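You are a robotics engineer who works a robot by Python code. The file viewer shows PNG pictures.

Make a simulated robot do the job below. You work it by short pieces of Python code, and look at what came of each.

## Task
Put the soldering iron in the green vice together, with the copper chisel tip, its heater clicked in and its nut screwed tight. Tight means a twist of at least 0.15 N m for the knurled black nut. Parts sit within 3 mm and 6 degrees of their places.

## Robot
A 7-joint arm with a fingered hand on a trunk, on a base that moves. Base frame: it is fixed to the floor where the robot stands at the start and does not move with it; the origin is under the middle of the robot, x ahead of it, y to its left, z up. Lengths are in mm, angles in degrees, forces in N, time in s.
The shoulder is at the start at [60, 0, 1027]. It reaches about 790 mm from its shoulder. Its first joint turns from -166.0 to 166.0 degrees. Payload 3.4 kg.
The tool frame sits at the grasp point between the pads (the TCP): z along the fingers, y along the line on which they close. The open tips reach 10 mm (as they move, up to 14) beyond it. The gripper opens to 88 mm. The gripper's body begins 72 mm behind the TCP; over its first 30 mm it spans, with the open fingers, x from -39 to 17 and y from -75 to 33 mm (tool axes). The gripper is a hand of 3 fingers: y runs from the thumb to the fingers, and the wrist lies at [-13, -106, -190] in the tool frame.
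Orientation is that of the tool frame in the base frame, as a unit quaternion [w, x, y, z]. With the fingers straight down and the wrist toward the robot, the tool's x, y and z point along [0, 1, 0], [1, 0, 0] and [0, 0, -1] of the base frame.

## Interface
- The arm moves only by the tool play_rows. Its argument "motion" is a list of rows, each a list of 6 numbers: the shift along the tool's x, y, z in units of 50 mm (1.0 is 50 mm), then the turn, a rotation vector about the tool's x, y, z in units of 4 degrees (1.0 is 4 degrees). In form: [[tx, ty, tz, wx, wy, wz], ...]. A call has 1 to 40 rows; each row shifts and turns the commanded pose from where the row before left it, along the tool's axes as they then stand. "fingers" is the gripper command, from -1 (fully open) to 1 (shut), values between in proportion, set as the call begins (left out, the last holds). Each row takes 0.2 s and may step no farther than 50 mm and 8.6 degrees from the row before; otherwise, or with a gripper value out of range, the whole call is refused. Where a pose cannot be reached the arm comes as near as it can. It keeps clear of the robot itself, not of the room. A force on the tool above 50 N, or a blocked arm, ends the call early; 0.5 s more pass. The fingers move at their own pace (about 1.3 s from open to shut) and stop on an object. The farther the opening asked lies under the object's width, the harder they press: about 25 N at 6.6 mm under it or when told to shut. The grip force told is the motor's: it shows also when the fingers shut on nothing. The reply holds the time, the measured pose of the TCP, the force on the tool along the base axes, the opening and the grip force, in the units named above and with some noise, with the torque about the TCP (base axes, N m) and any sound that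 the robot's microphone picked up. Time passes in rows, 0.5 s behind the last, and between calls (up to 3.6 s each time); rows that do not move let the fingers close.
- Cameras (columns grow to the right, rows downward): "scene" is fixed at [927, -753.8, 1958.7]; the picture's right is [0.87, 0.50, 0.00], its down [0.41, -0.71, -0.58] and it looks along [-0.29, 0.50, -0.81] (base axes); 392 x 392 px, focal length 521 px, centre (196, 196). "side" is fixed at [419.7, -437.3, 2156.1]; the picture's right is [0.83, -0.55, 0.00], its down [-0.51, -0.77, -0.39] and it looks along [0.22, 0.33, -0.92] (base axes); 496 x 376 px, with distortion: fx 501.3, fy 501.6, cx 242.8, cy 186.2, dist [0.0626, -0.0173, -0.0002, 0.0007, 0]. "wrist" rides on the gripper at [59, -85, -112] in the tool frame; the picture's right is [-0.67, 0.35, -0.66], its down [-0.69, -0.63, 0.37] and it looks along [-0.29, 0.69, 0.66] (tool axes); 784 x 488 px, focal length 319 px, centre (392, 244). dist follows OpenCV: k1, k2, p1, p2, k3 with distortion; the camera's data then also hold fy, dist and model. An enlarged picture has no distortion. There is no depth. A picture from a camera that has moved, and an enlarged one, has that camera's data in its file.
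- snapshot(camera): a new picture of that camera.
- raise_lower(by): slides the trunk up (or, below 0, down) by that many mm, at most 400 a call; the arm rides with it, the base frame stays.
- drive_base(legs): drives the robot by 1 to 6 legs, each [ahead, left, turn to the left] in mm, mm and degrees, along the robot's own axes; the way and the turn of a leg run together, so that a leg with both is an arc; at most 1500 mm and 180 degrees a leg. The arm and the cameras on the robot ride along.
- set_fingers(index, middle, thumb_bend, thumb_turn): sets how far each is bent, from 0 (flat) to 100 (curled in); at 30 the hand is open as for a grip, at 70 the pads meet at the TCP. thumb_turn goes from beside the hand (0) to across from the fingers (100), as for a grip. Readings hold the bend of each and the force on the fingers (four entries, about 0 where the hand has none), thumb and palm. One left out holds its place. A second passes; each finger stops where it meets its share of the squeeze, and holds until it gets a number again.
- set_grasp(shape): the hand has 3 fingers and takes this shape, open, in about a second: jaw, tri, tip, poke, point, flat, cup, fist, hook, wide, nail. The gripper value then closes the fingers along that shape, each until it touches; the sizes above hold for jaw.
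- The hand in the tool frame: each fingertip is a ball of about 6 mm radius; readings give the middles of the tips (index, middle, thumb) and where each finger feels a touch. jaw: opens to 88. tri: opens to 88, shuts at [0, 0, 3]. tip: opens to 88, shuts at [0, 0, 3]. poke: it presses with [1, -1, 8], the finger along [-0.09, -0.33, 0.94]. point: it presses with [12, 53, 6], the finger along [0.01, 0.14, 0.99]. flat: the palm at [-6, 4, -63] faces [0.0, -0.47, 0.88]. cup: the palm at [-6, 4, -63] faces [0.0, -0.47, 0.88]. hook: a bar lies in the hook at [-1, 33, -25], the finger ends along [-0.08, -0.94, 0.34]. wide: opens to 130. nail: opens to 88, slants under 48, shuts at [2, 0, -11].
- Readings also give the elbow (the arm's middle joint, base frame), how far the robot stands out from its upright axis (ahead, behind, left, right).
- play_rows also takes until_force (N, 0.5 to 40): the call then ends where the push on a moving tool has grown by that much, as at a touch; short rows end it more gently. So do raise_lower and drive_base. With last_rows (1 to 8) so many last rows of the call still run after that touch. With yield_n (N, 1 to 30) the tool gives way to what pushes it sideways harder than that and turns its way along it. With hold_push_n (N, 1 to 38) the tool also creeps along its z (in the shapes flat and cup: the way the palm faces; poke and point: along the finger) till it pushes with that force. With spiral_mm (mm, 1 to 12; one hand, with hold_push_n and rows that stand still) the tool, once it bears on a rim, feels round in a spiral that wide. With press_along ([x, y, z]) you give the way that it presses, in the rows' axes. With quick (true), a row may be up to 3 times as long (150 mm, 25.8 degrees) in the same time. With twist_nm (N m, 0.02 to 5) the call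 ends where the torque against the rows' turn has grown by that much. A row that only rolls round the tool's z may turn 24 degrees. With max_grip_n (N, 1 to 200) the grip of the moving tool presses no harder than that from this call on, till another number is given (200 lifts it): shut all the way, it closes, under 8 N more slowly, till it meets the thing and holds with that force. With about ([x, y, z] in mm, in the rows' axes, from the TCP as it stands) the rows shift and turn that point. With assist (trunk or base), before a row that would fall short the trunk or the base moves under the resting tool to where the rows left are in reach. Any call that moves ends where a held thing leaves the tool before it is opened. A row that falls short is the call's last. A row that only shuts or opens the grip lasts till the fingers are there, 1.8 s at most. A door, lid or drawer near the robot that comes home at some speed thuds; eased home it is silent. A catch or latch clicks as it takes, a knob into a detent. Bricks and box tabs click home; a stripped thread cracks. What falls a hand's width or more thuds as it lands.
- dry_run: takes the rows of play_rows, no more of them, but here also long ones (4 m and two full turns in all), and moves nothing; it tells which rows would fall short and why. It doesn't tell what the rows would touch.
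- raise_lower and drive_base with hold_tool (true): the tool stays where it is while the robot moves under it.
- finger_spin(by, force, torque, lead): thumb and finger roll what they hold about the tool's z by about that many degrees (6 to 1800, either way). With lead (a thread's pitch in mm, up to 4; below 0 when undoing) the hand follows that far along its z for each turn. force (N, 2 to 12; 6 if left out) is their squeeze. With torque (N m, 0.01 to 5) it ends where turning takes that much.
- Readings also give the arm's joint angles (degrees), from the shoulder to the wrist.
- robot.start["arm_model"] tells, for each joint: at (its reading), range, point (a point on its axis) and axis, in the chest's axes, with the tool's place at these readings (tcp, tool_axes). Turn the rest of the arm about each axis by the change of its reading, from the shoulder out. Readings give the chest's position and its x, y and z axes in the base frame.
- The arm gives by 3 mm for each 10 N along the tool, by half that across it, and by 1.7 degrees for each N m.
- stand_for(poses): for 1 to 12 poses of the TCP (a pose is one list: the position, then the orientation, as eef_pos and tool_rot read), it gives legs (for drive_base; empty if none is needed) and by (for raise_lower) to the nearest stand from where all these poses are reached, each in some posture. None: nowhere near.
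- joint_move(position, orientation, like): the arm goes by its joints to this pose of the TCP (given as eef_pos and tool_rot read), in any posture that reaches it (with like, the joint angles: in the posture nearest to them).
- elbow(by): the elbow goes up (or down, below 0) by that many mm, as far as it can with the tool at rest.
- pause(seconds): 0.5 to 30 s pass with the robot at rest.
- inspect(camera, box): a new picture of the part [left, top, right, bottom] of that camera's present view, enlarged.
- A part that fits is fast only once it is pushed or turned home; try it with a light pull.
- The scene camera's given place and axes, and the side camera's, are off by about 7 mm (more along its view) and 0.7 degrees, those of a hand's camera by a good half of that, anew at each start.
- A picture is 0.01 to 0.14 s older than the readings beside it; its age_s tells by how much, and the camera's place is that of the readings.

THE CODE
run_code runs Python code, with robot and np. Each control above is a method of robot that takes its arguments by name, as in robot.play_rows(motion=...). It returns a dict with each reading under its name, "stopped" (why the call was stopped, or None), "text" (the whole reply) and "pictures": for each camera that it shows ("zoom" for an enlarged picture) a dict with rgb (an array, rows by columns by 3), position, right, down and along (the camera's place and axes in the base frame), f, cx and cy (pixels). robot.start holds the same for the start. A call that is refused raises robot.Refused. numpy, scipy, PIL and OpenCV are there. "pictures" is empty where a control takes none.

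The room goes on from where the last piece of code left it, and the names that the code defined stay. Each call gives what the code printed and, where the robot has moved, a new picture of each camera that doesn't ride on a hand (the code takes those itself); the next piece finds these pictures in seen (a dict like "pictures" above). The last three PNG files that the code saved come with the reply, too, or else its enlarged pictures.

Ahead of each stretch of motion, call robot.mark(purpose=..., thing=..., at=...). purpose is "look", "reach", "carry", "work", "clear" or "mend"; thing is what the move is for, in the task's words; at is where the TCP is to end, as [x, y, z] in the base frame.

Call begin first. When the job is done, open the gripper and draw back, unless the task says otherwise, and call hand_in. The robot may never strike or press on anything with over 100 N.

Request:
begin()

```text
The code runs in /workdir/runs/start0.
t: 0.0
eef_pos: [295.7, -245.8, 1134.7]
tool_rot: [0.0, 0.707, 0.707, 0.0]
ft_force: [0.4, -0.4, 0.3]
wrist_torque: [0.01, 0.03, 0.0]
finger_gap: 87.4
gripper_force: 0.0
shape: jaw
bend: [30.0, 30.0, 30.0, 97.0]
finger forces: [0.1, 0.1, 0.1, 0.0, 0.1, 0.0]
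fingertips: [[4.8, 49.6, 2.3], [-8.9, 48.9, 2.6], [0.0, -50.0, 1.1]]
joint angles: [66.4, -12.0, 2.8, 101.8, 34.6, 74.6, -68.4]
elbow: [50.8, 19.8, 1288.6]
trunk travel left (down, up): [-500.0, 90.0]
robot x, y, heading: [-1.3, -0.3, -0.1]
stands out: [360.0, 245.0, 240.0, 304.0]
chest position: [0.5, 0.1, 1025.8]
chest axes: [[1.0, 0.0, 0.0007], [0.0, 1.0, -0.0003], [-0.0007, 0.0003, 1.0]]
at 0 s; pictures: scene, side
```

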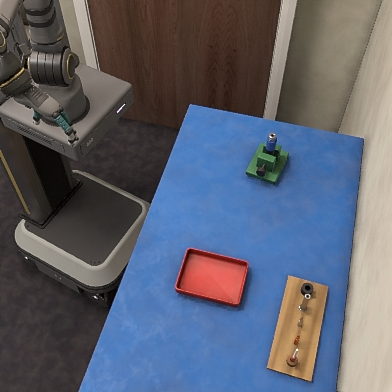

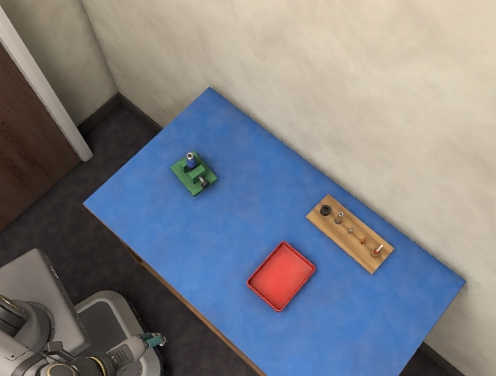

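```python
import numpy as np, json
from PIL import Image
print({k:(v if k not in('pictures',) else list(v.keys())) for k,v in robot.start.items()})
def save(p,name,scale=1):
    im=Image.fromarray(np.asarray(p['rgb']).astype(np.uint8))
    if scale!=1: im=im.resize((int(im.width*scale),int(im.height*scale)),Image.LANCZOS)
    im.save(name)
def info(p): return {k:(np.round(v,4).tolist() if k!='rgb' and not isinstance(v,str) else (v.shape if k=='rgb' else v)) for k,v in p.items()}
Z={}
for n,c,b in [('sv','scene',[240,122,304,186]),('sb','scene',[255,270,355,385]),('db','side',[305,190,395,280])]:
    r=robot.inspect(camera=c,box=b); p=r['pictures']['zoom']; Z[n]=p; print(info(p)); save(p,n+'.png')
```

```text
{'stopped': None, 'text': 't: 0.0\neef_pos: [295.7, -245.8, 1134.7]\ntool_rot: [0.0, 0.707, 0.707, 0.0]\nft_force: [0.4, -0.4, 0.3]\nwrist_torque: [0.01, 0.03, 0.0]\nfinger_gap: 87.4\ngripper_force: 0.0\nshape: jaw\nbend: [30.0, 30.0, 30.0, 97.0]\nfinger forces: [0.1, 0.1, 0.1, 0.0, 0.1, 0.0]\nfingertips: [[4.8, 49.6, 2.3], [-8.9, 48.9, 2.6], [0.0, -50.0, 1.1]]\njoint angles: [66.4, -12.0, 2.8, 101.8, 34.6, 74.6, -68.4]\nelbow: [50.8, 19.8, 1288.6]\ntrunk travel left (down, up): [-500.0, 90.0]\nrobot x, y, heading: [-1.3, -0.3, -0.1]\nstands out: [360.0, 245.0, 240.0, 304.0]\nchest position: [0.5, 0.1, 1025.8]\nchest axes: [[1.0, 0.0, 0.0007], [0.0, 1.0, -0.0003], [-0.0007, 0.0003, 1.0]]', 't': 0.0, 'eef_pos': [295.7, -245.8, 1134.7], 'tool_rot': [0.0, 0.707, 0.707, 0.0], 'ft_force': [0.4, -0.4, 0.3], 'wrist_torque': [0.01, 0.03, 0.0], 'finger_gap': 87.4, 'gripper_force': 0.0, 'shape': 'jaw', 'bend': [30.0, 30.0, 30.0, 97.0], 'finger forces': [0.1, 0.1, 0.1, 0.0, 0.1, 0.0], 'fingertips': [[4.8, 49.6, 2.3], [-8.9, 48.9, 2.6], [0.0, -50.0, 1.1]], 'joint angles': [66.4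, -12.0, 2.8, 101.8, 34.6, 74.6, -68.4], 'elbow': [50.8, 19.8, 1288.6], 'trunk travel left (down, up)': [-500.0, 90.0], 'robot x, y, heading': [-1.3, -0.3, -0.1], 'stands out': [360.0, 245.0, 240.0, 304.0], 'chest position': [0.5, 0.1, 1025.8], 'chest axes': [[1.0, 0.0, 0.0007], [0.0, 1.0, -0.0003], [-0.0007, 0.0003, 1.0]], 'pictures': ['scene', 'wrist', 'side'], 'arm_model': {'at': [66.42, -11.96, 2.77, 101.84, 34.6, 74.64, -68.4], 'range': [[-164.0, 164.0], [-84.0, 118.0], [-147.0, 147.0], [2.0, 147.0], [-164.0, 164.0], [-115.0, 115.0], [-172.0, 172.0]], 'point': [[60.6, -0.2, -153.2], [60.7, -0.3, 0.3], [54.3, 14.6, 76.7], [54.3, 19.1, 262.1], [98.6, -69.8, 296.5], [192.1, -259.2, 296.8], [234.2, -259.1, 240.9]], 'axis': [[-0.0007, 0.0003, -1.0], [0.9165, 0.4, -0.0006], [-0.0822, 0.1897, 0.9784], [0.8965, 0.4429, -0.0106], [0.4429, -0.8966, 0.0014], [0.743, 0.3679, 0.5591], [0.6012, 0.0003, -0.7991]], 'slides': [False, False, False, False, False, False, False], 'tcp': [297.9, -246.4, 106.9], 'tool_axes': [[0.0, 1.0, 0.0004], [1.0, 0.0, -0.0008], [-0.0008, 0.0004, -1.0]]}}
{'position': [927.0, -753.8, 1958.7], 'right': [0.8657, 0.5005, 0.0], 'down': [0.4077, -0.7052, -0.5801], 'along': [-0.2903, 0.5022, -0.8146], 'f': 3193.4, 'cx': -269.5, 'cy': 453.2, 'age_s': 0.031, 'rgb': (392, 392, 3)}
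{'position': [927.0, -753.8, 1958.7], 'right': [0.8657, 0.5005, 0.0], 'down': [0.4077, -0.7052, -0.5801], 'along': [-0.2903, 0.5022, -0.8146], 'f': 1777.2, 'cx': -175.5, 'cy': -252.2, 'age_s': 0.031, 'rgb': (392, 392, 3)}
{'position': [419.7, -437.3, 2156.1], 'right': [0.8335, -0.5525, 0.0], 'down': [-0.5082, -0.7667, -0.3923], 'along': [0.2168, 0.327, -0.9198], 'f': 2097.8, 'cx': -198.3, 'cy': -15.9, 'age_s': 0.047, 'rgb': (375, 496, 3)}
at 0 s; pictures: sv.png, sb.png, db.png
```

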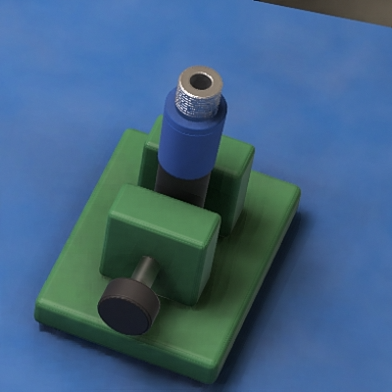

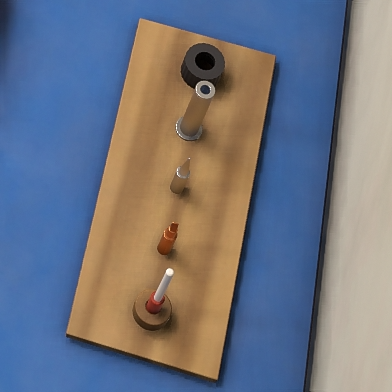

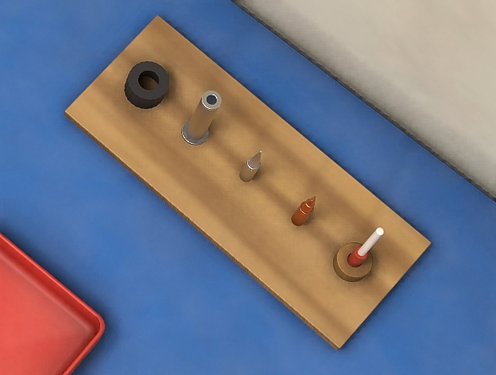

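```python
def zoom(n,c,b,scale=2):
    r=robot.inspect(camera=c,box=b); p=r['pictures']['zoom']; Z[n]=p; print(n,info(p)); save(p,n+'.png',scale); return p
zoom('s1','scene',[282,276,332,326]);zoom('s2','scene',[272,322,322,372]);zoom('d1','side',[168,145,228,200]);
```

```text
s1 {'position': [927.0, -753.8, 1958.7], 'right': [0.8657, 0.5005, 0.0], 'down': [0.4077, -0.7052, -0.5801], 'along': [-0.2903, 0.5022, -0.8146], 'f': 4087.5, 'cx': -674.2, 'cy': -627.2, 'age_s': 0.031, 'rgb': (392, 392, 3)}
s2 {'position': [927.0, -753.8, 1958.7], 'right': [0.8657, 0.5005, 0.0], 'down': [0.4077, -0.7052, -0.5801], 'along': [-0.2903, 0.5022, -0.8146], 'f': 4087.5, 'cx': -595.8, 'cy': -987.8, 'age_s': 0.031, 'rgb': (392, 392, 3)}
d1 {'position': [419.7, -437.3, 2156.1], 'right': [0.8335, -0.5525, 0.0], 'down': [-0.5082, -0.7667, -0.3923], 'along': [0.2168, 0.327, -0.9198], 'f': 3419.8, 'cx': 553.1, 'cy': 280.7, 'age_s': 0.047, 'rgb': (375, 496, 3)}
at 0 s; pictures: s1.png, s2.png, d1.png
```

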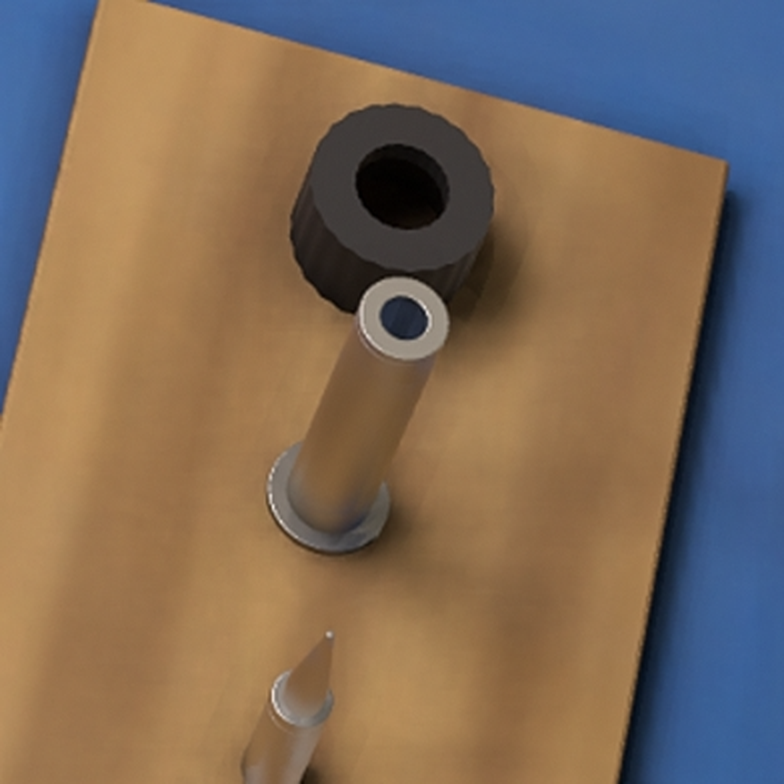

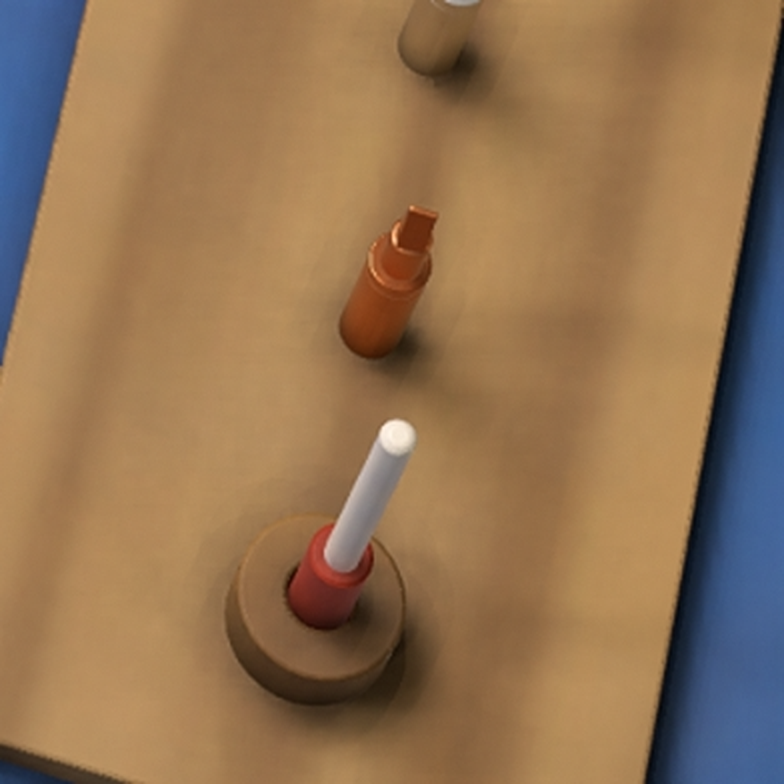

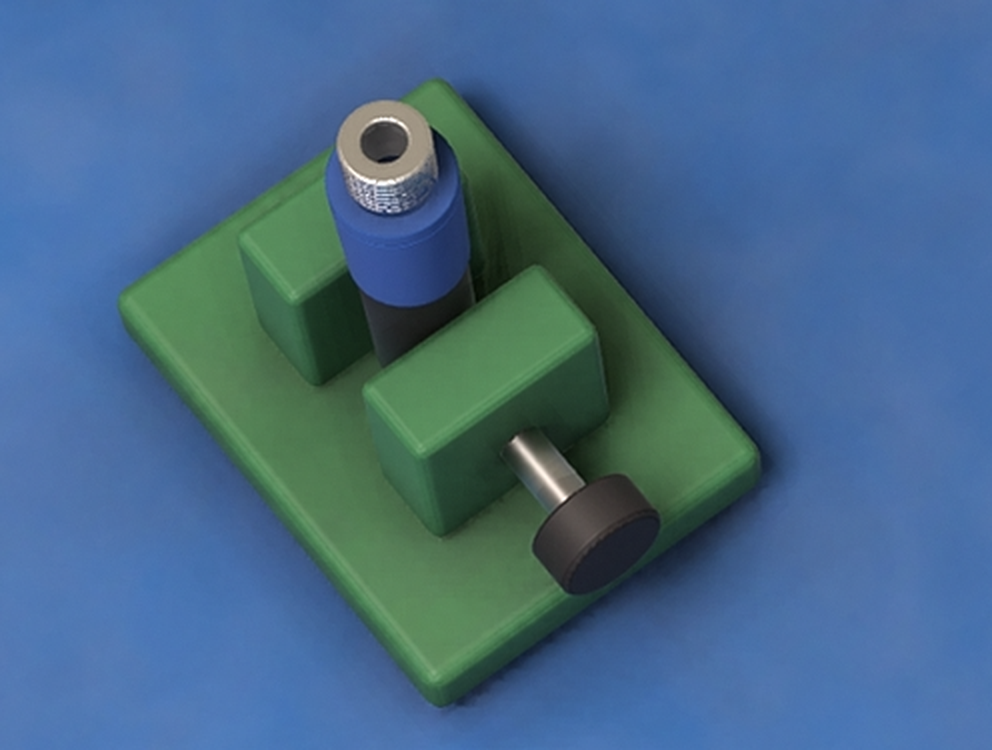

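```python
zoom('d2','side',[312,196,364,240]);zoom('d3','side',[348,222,400,266]);
p=robot.snapshot(camera='wrist')['pictures']['wrist']; print(info(p)); save(p,'w0.png')
```

```text
d2 {'position': [419.7, -437.3, 2156.1], 'right': [0.8335, -0.5525, 0.0], 'down': [-0.5082, -0.7667, -0.3923], 'along': [0.2168, 0.327, -0.9198], 'f': 4284.1, 'cx': -563.0, 'cy': -83.2, 'age_s': 0.047, 'rgb': (375, 496, 3)}
d3 {'position': [419.7, -437.3, 2156.1], 'right': [0.8335, -0.5525, 0.0], 'down': [-0.5082, -0.7667, -0.3923], 'along': [0.2168, 0.327, -0.9198], 'f': 4284.1, 'cx': -866.7, 'cy': -303.8, 'age_s': 0.047, 'rgb': (375, 496, 3)}
{'position': [210.4, -186.9, 1246.5], 'right': [0.3482, -0.6691, 0.6566], 'down': [-0.6294, -0.6859, -0.3652], 'along': [0.6947, -0.2861, -0.6599], 'f': 318.8, 'cx': 392.0, 'cy': 244.0, 'age_s': 0.025, 'rgb': (488, 784, 3)}
at 0 s; pictures: d2.png, d3.png, w0.png
```

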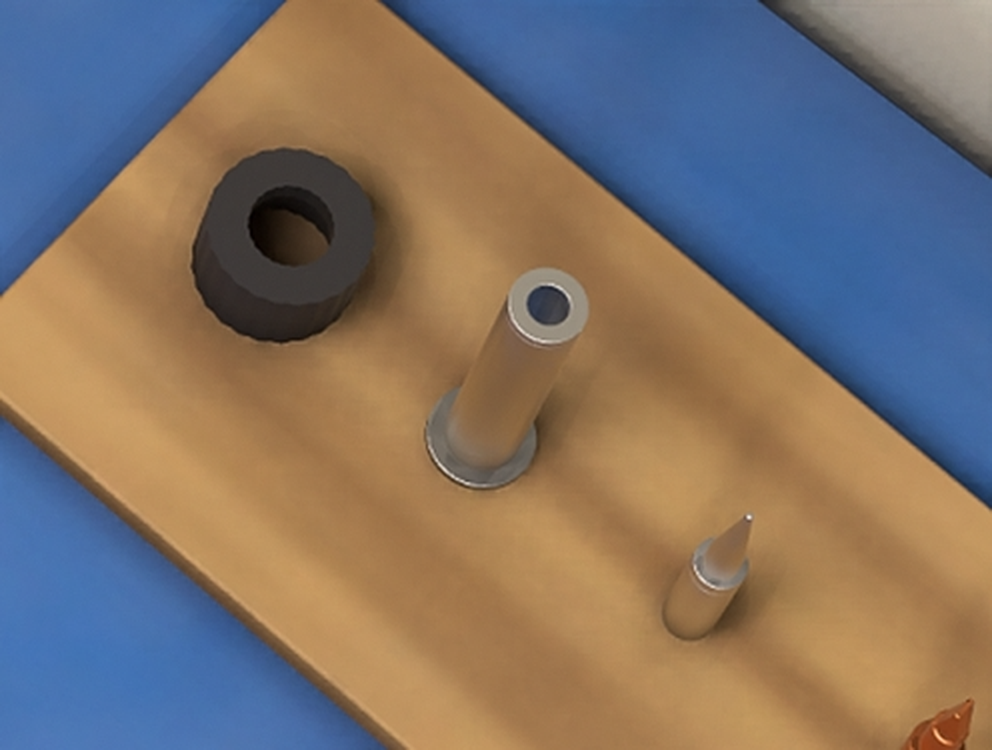

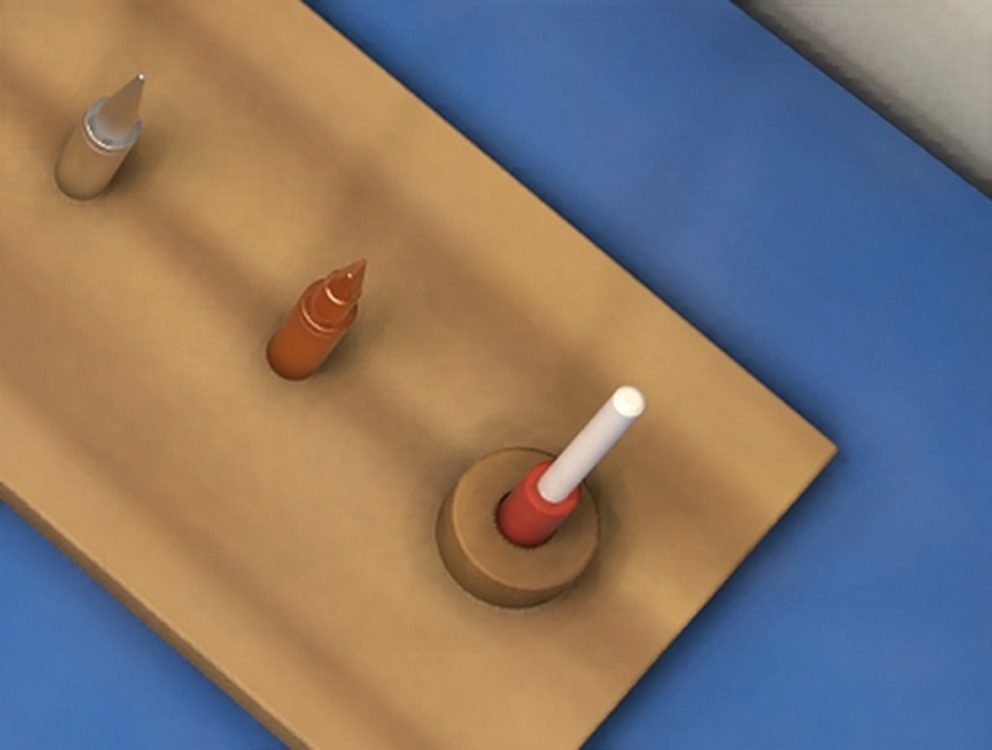

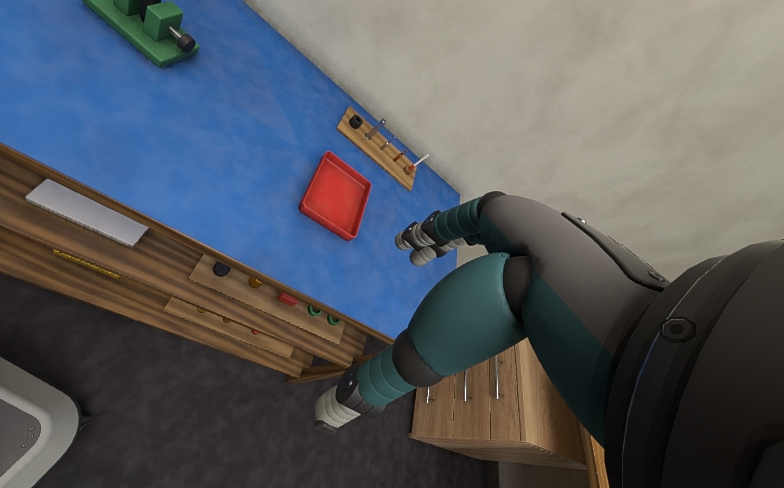

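```python
Z['w0']=p
zoom('w1','wrist',[330,95,450,195]);zoom('w2','wrist',[75,0,215,80]);
def ray(p,u,v):
    d=np.array(p['along'])+np.array(p['right'])*(u-p['cx'])/p['f']+np.array(p['down'])*(v-p['cy'])/p['f']
    return np.array(p['position'],float),d/np.linalg.norm(d)
def tri(obs):
    A=np.zeros((3,3));b=np.zeros(3);R=[ray(*o) for o in obs]
    for o,d in R:
        M=np.eye(3)-np.outer(d,d);A+=M;b+=M@o
    x=np.linalg.solve(A,b)
    return x,[round(float(np.linalg.norm(np.cross(x-o,d))),2) for o,d in R]
def proj(p,X):
    v=np.array(X,float)-np.array(p['position']);z=v@np.array(p['along'])
    return np.array([p['cx']+p['f']*(v@np.array(p['right']))/z,p['cy']+p['f']*(v@np.array(p['down']))/z])
def onz(p,u,v,z):
    o,d=ray(p,u,v);return o+d*(z-o[2])/d[2]
np.set_printoptions(precision=2,suppress=True)
O={'nut_top':[('s1',401/2,186/2),('d2',290/2,226/2)],
'slv_top':[('s1',404/2,318/2),('d2',548/2,304/2)],
'slv_bot':[('s1',328/2,497/2),('d2',481/2,440/2)],
'steel_top':[('s1',329/2,634/2),('d2',749/2,517/2)],
'cu_top':[('s2',424/2,210/2),('d3',364/2,262/2)],
'heat_top':[('s2',398/2,436/2),('d3',629/2,401/2)],
'heat_red':[('s2',345/2,555/2),('d3',554/2,486/2)],
'board_c1':[('s1',727/2,161/2),('db',158,15)],
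'board_c2':[('sb',218,379),('db',431,242)],
'board_c3':[('sb',67,335),('db',338,347)],
'board_c4':[('sb',139,19),('db',65,112)],
'socket':[('sv',200.5,80.5),('d1',385/2,139/2)]}
for k,v in O.items(): print(k,tri([(Z[a],b,c) for a,b,c in v]))
```

```text
w1 {'position': [210.4, -186.9, 1246.5], 'right': [0.3482, -0.6691, 0.6566], 'down': [-0.6294, -0.6859, -0.3652], 'along': [0.6947, -0.2861, -0.6599], 'f': 1555.6, 'cx': 401.8, 'cy': 727.1, 'age_s': 0.025, 'rgb': (488, 784, 3)}
w2 {'position': [210.4, -186.9, 1246.5], 'right': [0.3482, -0.6691, 0.6566], 'down': [-0.6294, -0.6859, -0.3652], 'along': [0.6947, -0.2861, -0.6599], 'f': 1785.1, 'cx': 1775.2, 'cy': 1366.4, 'age_s': 0.025, 'rgb': (488, 784, 3)}
nut_top (array([ 887.07, -154.94,  829.68]), [1.68, 1.68])
slv_top (array([ 897.19, -197.81,  874.98]), [1.69, 1.69])
slv_bot (array([ 896.76, -198.63,  812.58]), [1.4, 1.4])
steel_top (array([ 906.56, -241.36,  862.03]), [1.62, 1.62])
cu_top (array([ 916.58, -285.1 ,  861.2 ]), [1.97, 1.97])
heat_top (array([ 926.01, -327.72,  889.08]), [1.46, 1.46])
heat_red (array([ 926.29, -327.76,  841.39]), [1.44, 1.44])
board_c1 (array([ 928.1 , -116.41,  811.62]), [1.74, 1.74])
board_c2 (array([ 979.73, -345.49,  812.87]), [1.49, 1.49])
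board_c3 (array([ 885.21, -366.28,  808.07]), [1.87, 1.87])
board_c4 (array([ 832.71, -137.89,  810.32]), [1.68, 1.68])
socket (array([638.05, 153.24, 931.04]), [1.38, 1.38])
at 0 s; pictures: w1.png, w2.png
```

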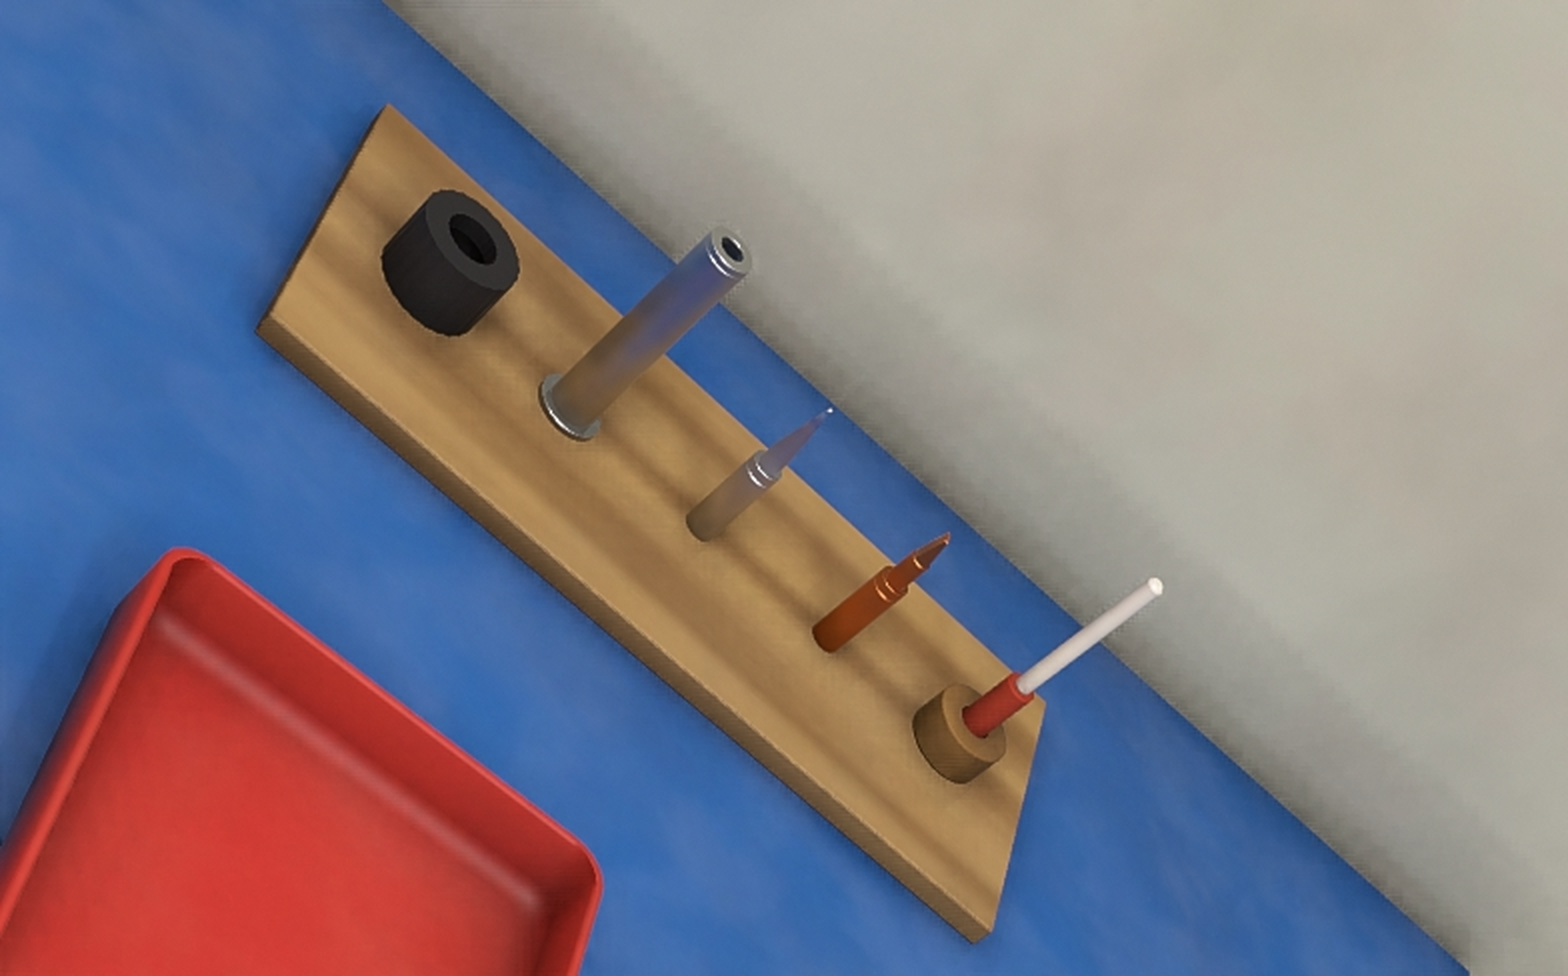

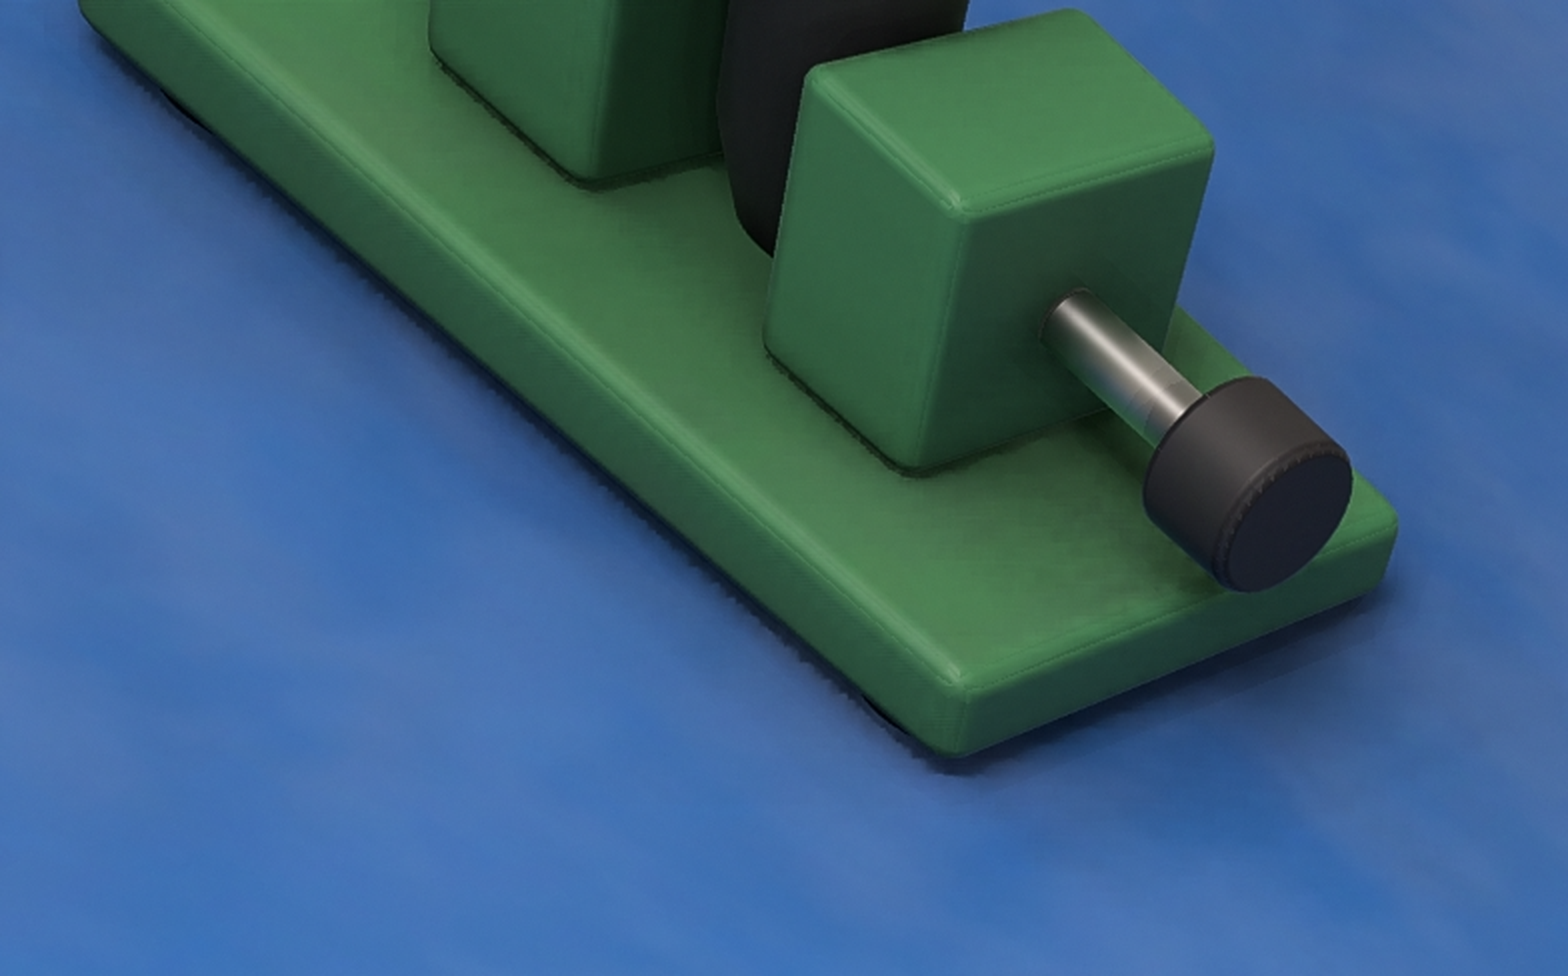

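```python
from scipy.spatial.transform import Rotation as Rot
from scipy.optimize import least_squares
O['nut_top'].append(('w1',473/2,238/2)); O['slv_top'].append(('w1',731/2,248/2)); O['steel_top'].append(('w1',830/2,410/2))
O['cu_top'].append(('w1',948/2,536/2)); O['heat_top'].append(('w1',1156/2,585/2)); O['board_c1'].append(('w1',388/2,103/2))
O['board_c2'].append(('w1',1047/2,703/2));O['board_c3'].append(('w1',992/2,928/2));O['board_c4'].append(('w1',268/2,314/2))
O['slv_bot'].append(('w1',571/2,406/2));O['heat_red'].append(('w1',1022/2,687/2))
for k,v in O.items(): print(k,tri([(Z[a],b,c) for a,b,c in v]))
S=robot.start['pictures']
for u,v in [(83,203),(209,87),(465,283),(262,372)]: print('table',onz(S['side'],u,v,801))
for u,v in [(190,104),(363,138),(80,391),(338,391)]: print('table',onz(S['scene'],u,v,801))
for u,v in [(189,248),(249,262),(240,307),(175,290)]: print('tray',onz(S['scene'],u,v,825))
zoom('h1','scene',[0,40,130,170]);zoom('h2','side',[70,290,190,376]);zoom('h3','scene',[0,150,160,310]);
```

```text
nut_top (array([ 889.36, -147.57,  809.12]), [4.34, 6.15, 3.02])
slv_top (array([ 899.78, -190.87,  854.61]), [4.47, 6.21, 3.03])
slv_bot (array([ 899.27, -191.65,  791.56]), [4.24, 6.1, 2.94])
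steel_top (array([ 909.38, -234.89,  840.96]), [4.49, 6.29, 3.03])
cu_top (array([ 920.  , -278.49,  837.37]), [5.08, 7.12, 3.35])
heat_top (array([ 929.39, -322.27,  867.66]), [4.58, 6.33, 3.01])
heat_red (array([ 929.61, -322.38,  819.05]), [4.54, 6.4, 3.03])
board_c1 (array([ 931.18, -108.18,  789.67]), [4.57, 6.43, 3.26])
board_c2 (array([ 984.1 , -340.34,  789.29]), [4.59, 6.53, 3.07])
board_c3 (array([ 887.57, -361.86,  789.03]), [4.12, 5.54, 2.65])
board_c4 (array([ 834.12, -130.01,  789.47]), [4.29, 6.28, 3.03])
socket (array([638.05, 153.24, 931.04]), [1.38, 1.38])
table [323.94 256.16 801.  ]
table [839.93 392.93 801.  ]
table [1084.1  -527.06  801.  ]
table [ 496.49 -409.73  801.  ]
table [322.02 255.38 801.  ]
table [836.9  389.83 801.  ]
table [ 556.17 -611.15  801.  ]
table [1036.92 -333.2   801.  ]
tray [ 587.51 -201.34  825.  ]
tray [ 734.62 -161.68  825.  ]
tray [ 769.35 -277.28  825.  ]
tray [ 616.6  -316.07  825.  ]
h1 {'position': [927.0, -753.8, 1958.7], 'right': [0.8657, 0.5005, 0.0], 'down': [0.4077, -0.7052, -0.5801], 'along': [-0.2903, 0.5022, -0.8146], 'f': 1572.1, 'cx': 591.0, 'cy': 470.4, 'age_s': 0.031, 'rgb': (392, 392, 3)}
h2 {'position': [419.7, -437.3, 2156.1], 'right': [0.8335, -0.5525, 0.0], 'down': [-0.5082, -0.7667, -0.3923], 'along': [0.2168, 0.327, -0.9198], 'f': 2090.8, 'cx': 714.6, 'cy': -416.4, 'age_s': 0.047, 'rgb': (375, 496, 3)}
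h3 {'position': [927.0, -753.8, 1958.7], 'right': [0.8657, 0.5005, 0.0], 'down': [0.4077, -0.7052, -0.5801], 'along': [-0.2903, 0.5022, -0.8146], 'f': 1277.3, 'cx': 480.2, 'cy': 112.7, 'age_s': 0.031, 'rgb': (392, 392, 3)}
at 0 s; pictures: h1.png, h2.png, h3.png
```

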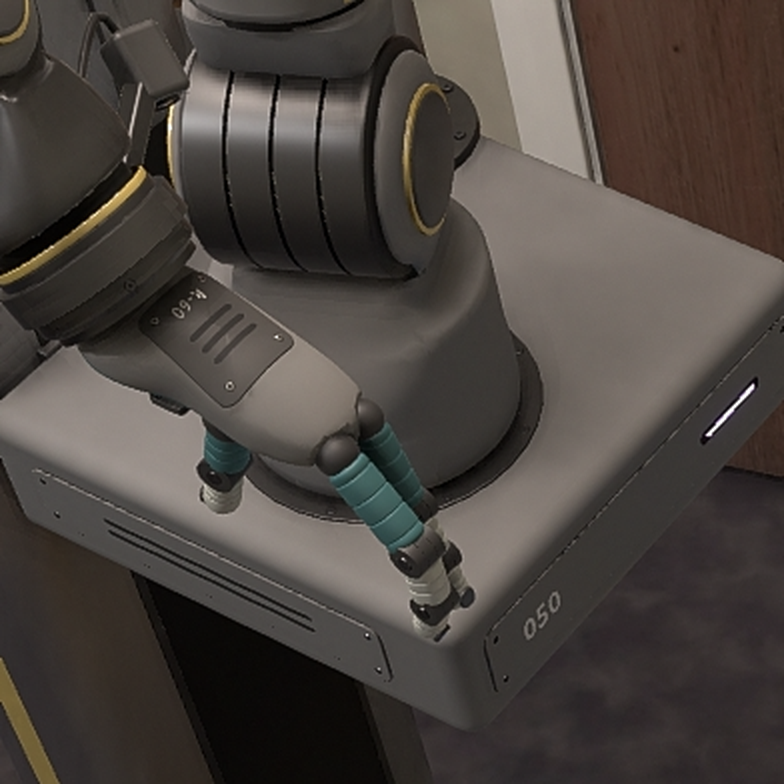

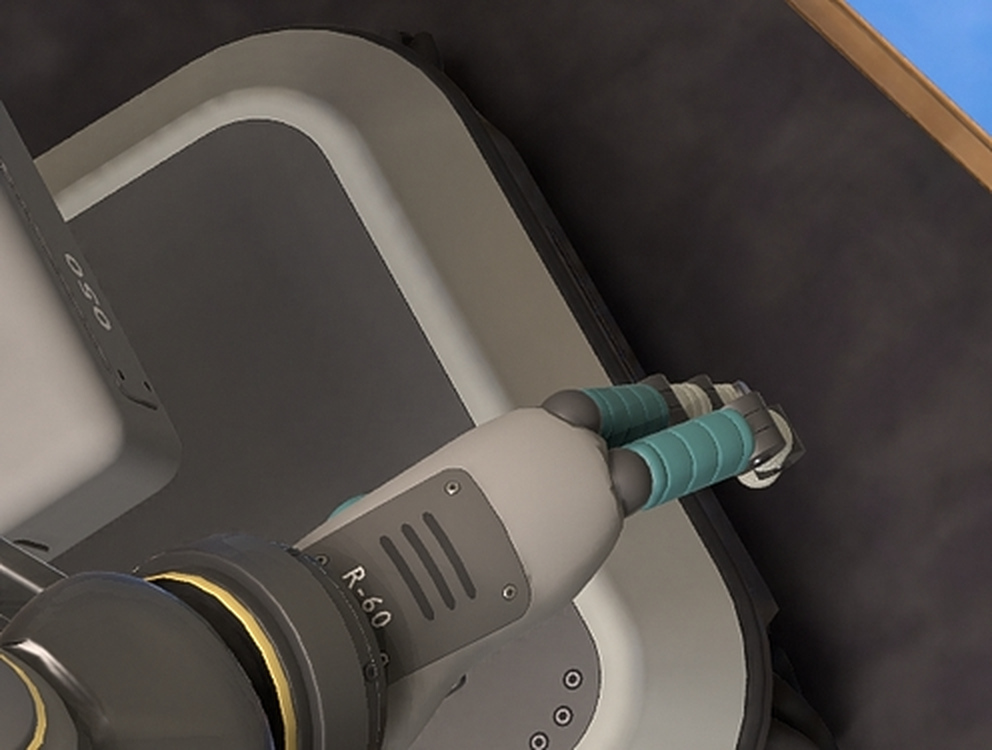

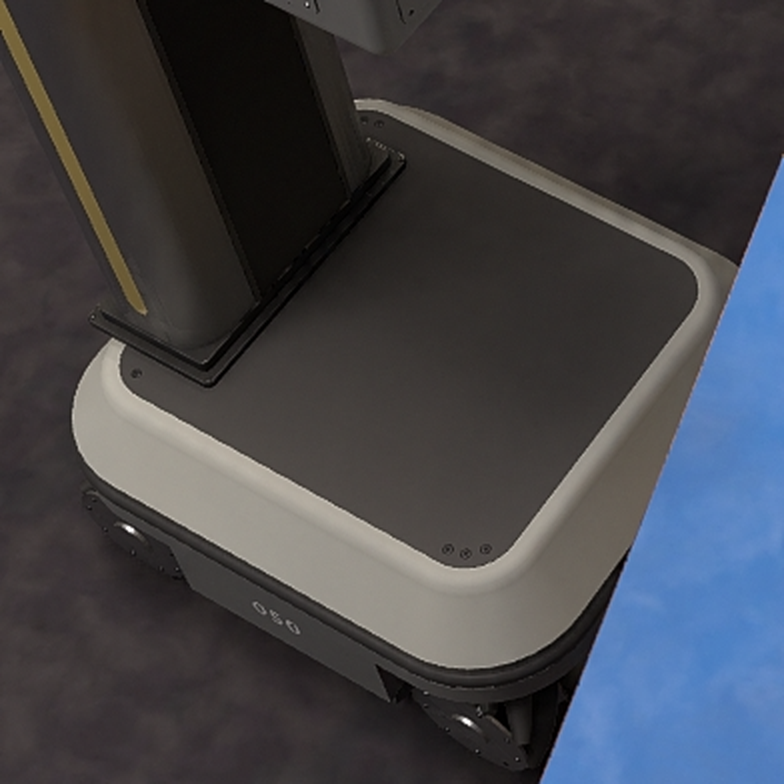

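```python
zoom('t1','side',[70,190,290,376]);zoom('t2','wrist',[0,130,420,400]);zoom('t3','wrist',[290,170,690,450]);
```

```text
t1 {'position': [419.7, -437.3, 2156.1], 'right': [0.8335, -0.5525, 0.0], 'down': [-0.5082, -0.7667, -0.3923], 'along': [0.2168, 0.327, -0.9198], 'f': 1020.5, 'cx': 374.7, 'cy': -7.8, 'age_s': 0.047, 'rgb': (375, 496, 3)}
t2 {'position': [210.4, -186.9, 1246.5], 'right': [0.3482, -0.6691, 0.6566], 'down': [-0.6294, -0.6859, -0.3652], 'along': [0.6947, -0.2861, -0.6599], 'f': 576.1, 'cx': 708.5, 'cy': 206.0, 'age_s': 0.025, 'rgb': (488, 784, 3)}
t3 {'position': [210.4, -186.9, 1246.5], 'right': [0.3482, -0.6691, 0.6566], 'down': [-0.6294, -0.6859, -0.3652], 'along': [0.6947, -0.2861, -0.6599], 'f': 555.6, 'cx': 221.2, 'cy': 129.0, 'age_s': 0.025, 'rgb': (488, 784, 3)}
at 0 s; pictures: t1.png, t2.png, t3.png
```

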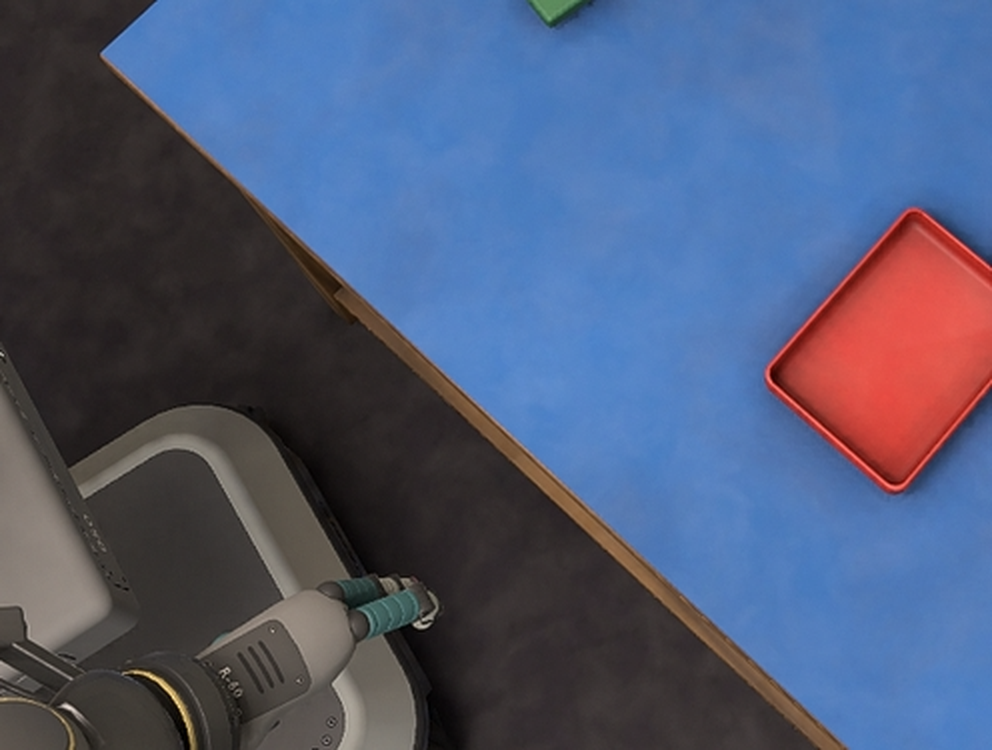

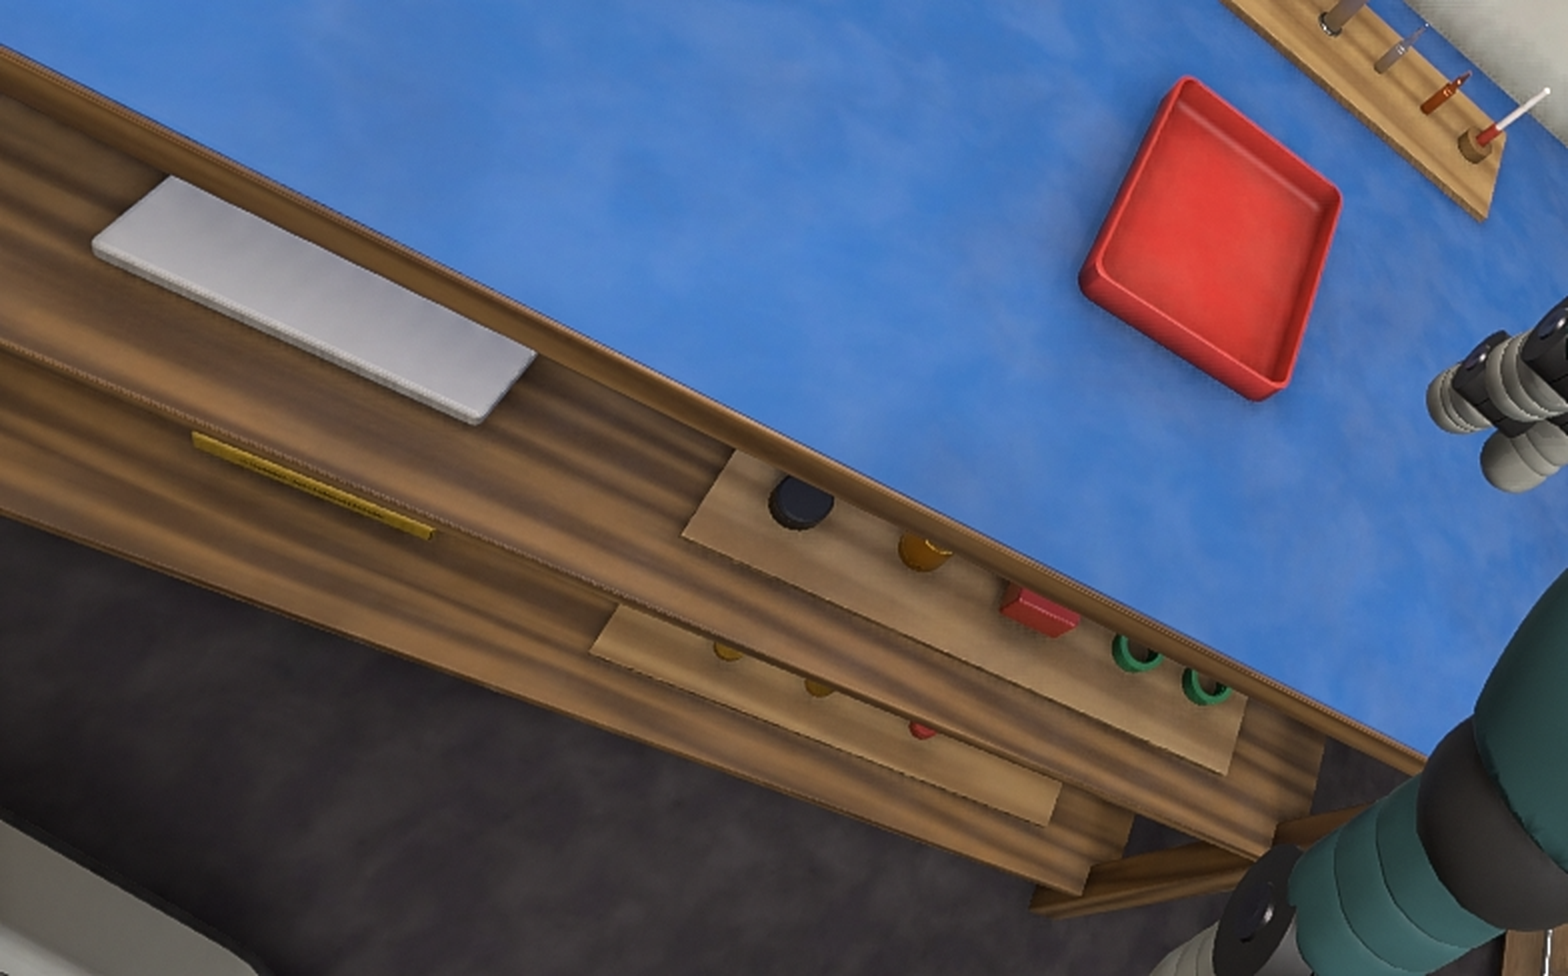

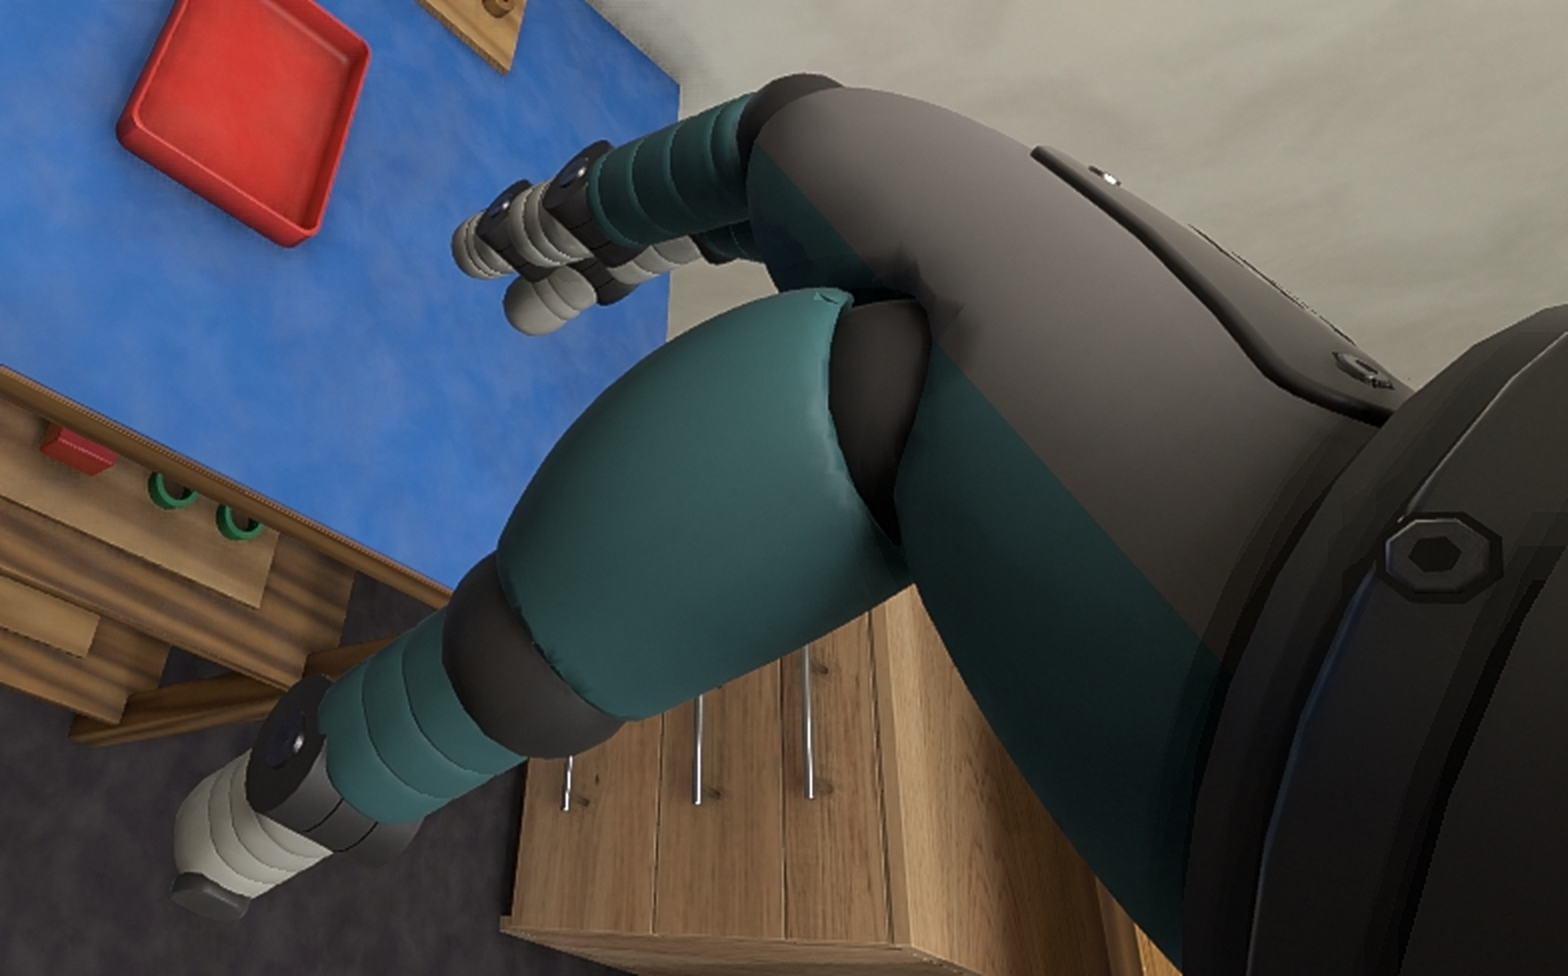

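```python
th=np.radians(14.5); N=np.array([np.cos(th),np.sin(th),0]);T=np.array([-np.sin(th),np.cos(th),0])
nt=lambda X:np.array([X@N,X@T,X[2]])
print('leg L',nt(onz(Z['t1'],352/2,323/2,0)),'leg R',nt(onz(Z['t2'],1035/2,912/2,0)))
for z in (100,150,200,300): print('low shelf',z,nt(onz(Z['t2'],0,517/2,z)),nt(onz(Z['t2'],1080/2,895/2,z)),nt(onz(Z['t1'],337/2,297/2,z)))
for z in (780,800): print('edge',z,nt(onz(Z['t2'],0,45/2,z)),nt(onz(Z['t2'],1425/2,760/2,z)),nt(onz(Z['t1'],101/2,54/2,z)),nt(onz(Z['t1'],848/2,748/2,z)))
print('cabinet',onz(Z['t3'],503/2,918/2,0),onz(Z['t3'],520/2,770/2,0))
print('base front',onz(Z['h2'],478/2,110/2,100),onz(Z['h2'],770/2,620/2,100))
am=robot.start['arm_model']
AP=np.array(am['point']);AA=np.array(am['axis']);AA/=np.linalg.norm(AA,axis=1)[:,None];Q0=np.array(am['at']);RG=np.array(am['range'])
TCP0=np.array(am['tcp']);TR0=Rot.from_matrix(np.array(am['tool_axes']).T).as_matrix()
def fk(q):
    R=np.eye(3);t=np.zeros(3);pts=[]
    for i in range(7):
        pts.append(R@AP[i]+t)
        Ri=Rot.from_rotvec(AA[i]*np.radians(q[i]-Q0[i])).as_matrix()
        t=R@(AP[i]-Ri@AP[i])+t;R=R@Ri
    return R@TCP0+t,R@TR0,pts
for e in (2,10,20,30,40,60):
    q=Q0.copy();q[3]=e;_,_,pts=fk(q);print(e,np.linalg.norm(pts[5]-pts[1]))
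def Rdown(yaw):  # yaw = heading of tool y
    c,s=np.cos(np.radians(yaw)),np.sin(np.radians(yaw))
    return np.array([[-s,c,0],[c,s,0],[0,0,-1.]]).T
def quat(R):
    x,y,z,w=Rot.from_matrix(R).as_quat();return [float(w),float(x),float(y),float(z)]
def Rq(q): return Rot.from_quat([q[1],q[2],q[3],q[0]]).as_matrix()
poses=[[929,-323,825]+quat(Rdown(0)),[929,-323,900]+quat(Rdown(0)),[889,-148,805]+quat(Rdown(15)),[638,155,920]+quat(Rdown(50)),[638,155,1050]+quat(Rdown(50))]
print(robot.stand_for(poses=poses)['text'])
```

```text
leg L [402.17 139.36   0.  ] leg R [ 404.45 -747.4     0.  ]
low shelf 100 [402.3   77.16 100.  ] [ 412.33 -744.99  100.  ] [405.77 139.54 100.  ]
low shelf 150 [391.6   63.61 150.  ] [ 401.19 -722.69  150.  ] [403.12 123.3  150.  ]
low shelf 200 [380.89  50.06 200.  ] [ 390.05 -700.39  200.  ] [400.47 107.06 200.  ]
low shelf 300 [359.49  22.95 300.  ] [ 367.77 -655.79  300.  ] [395.17  74.57 300.  ]
edge 780 [378.29 -21.53 780.  ] [ 380.03 -604.68  780.  ] [379.47 175.77 780.  ] [ 384.8  -533.26  780.  ]
edge 800 [368.8  -30.62 800.  ] [ 370.46 -588.78  800.  ] [378.27 165.54 800.  ] [ 383.52 -533.19  800.  ]
cabinet [  714.12 -1268.85     0.  ] [  893.96 -1220.76     0.  ]
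base front [241.51 133.32 100.  ] [ 242.23 -149.69  100.  ]
2 572.0536468550079
10 574.7624481357002
20 574.2401567518144
30 569.3806907367237
40 560.22189375313
60 529.325113939724
legs: None
by: None
at 0 s; pictures: scene, side
```

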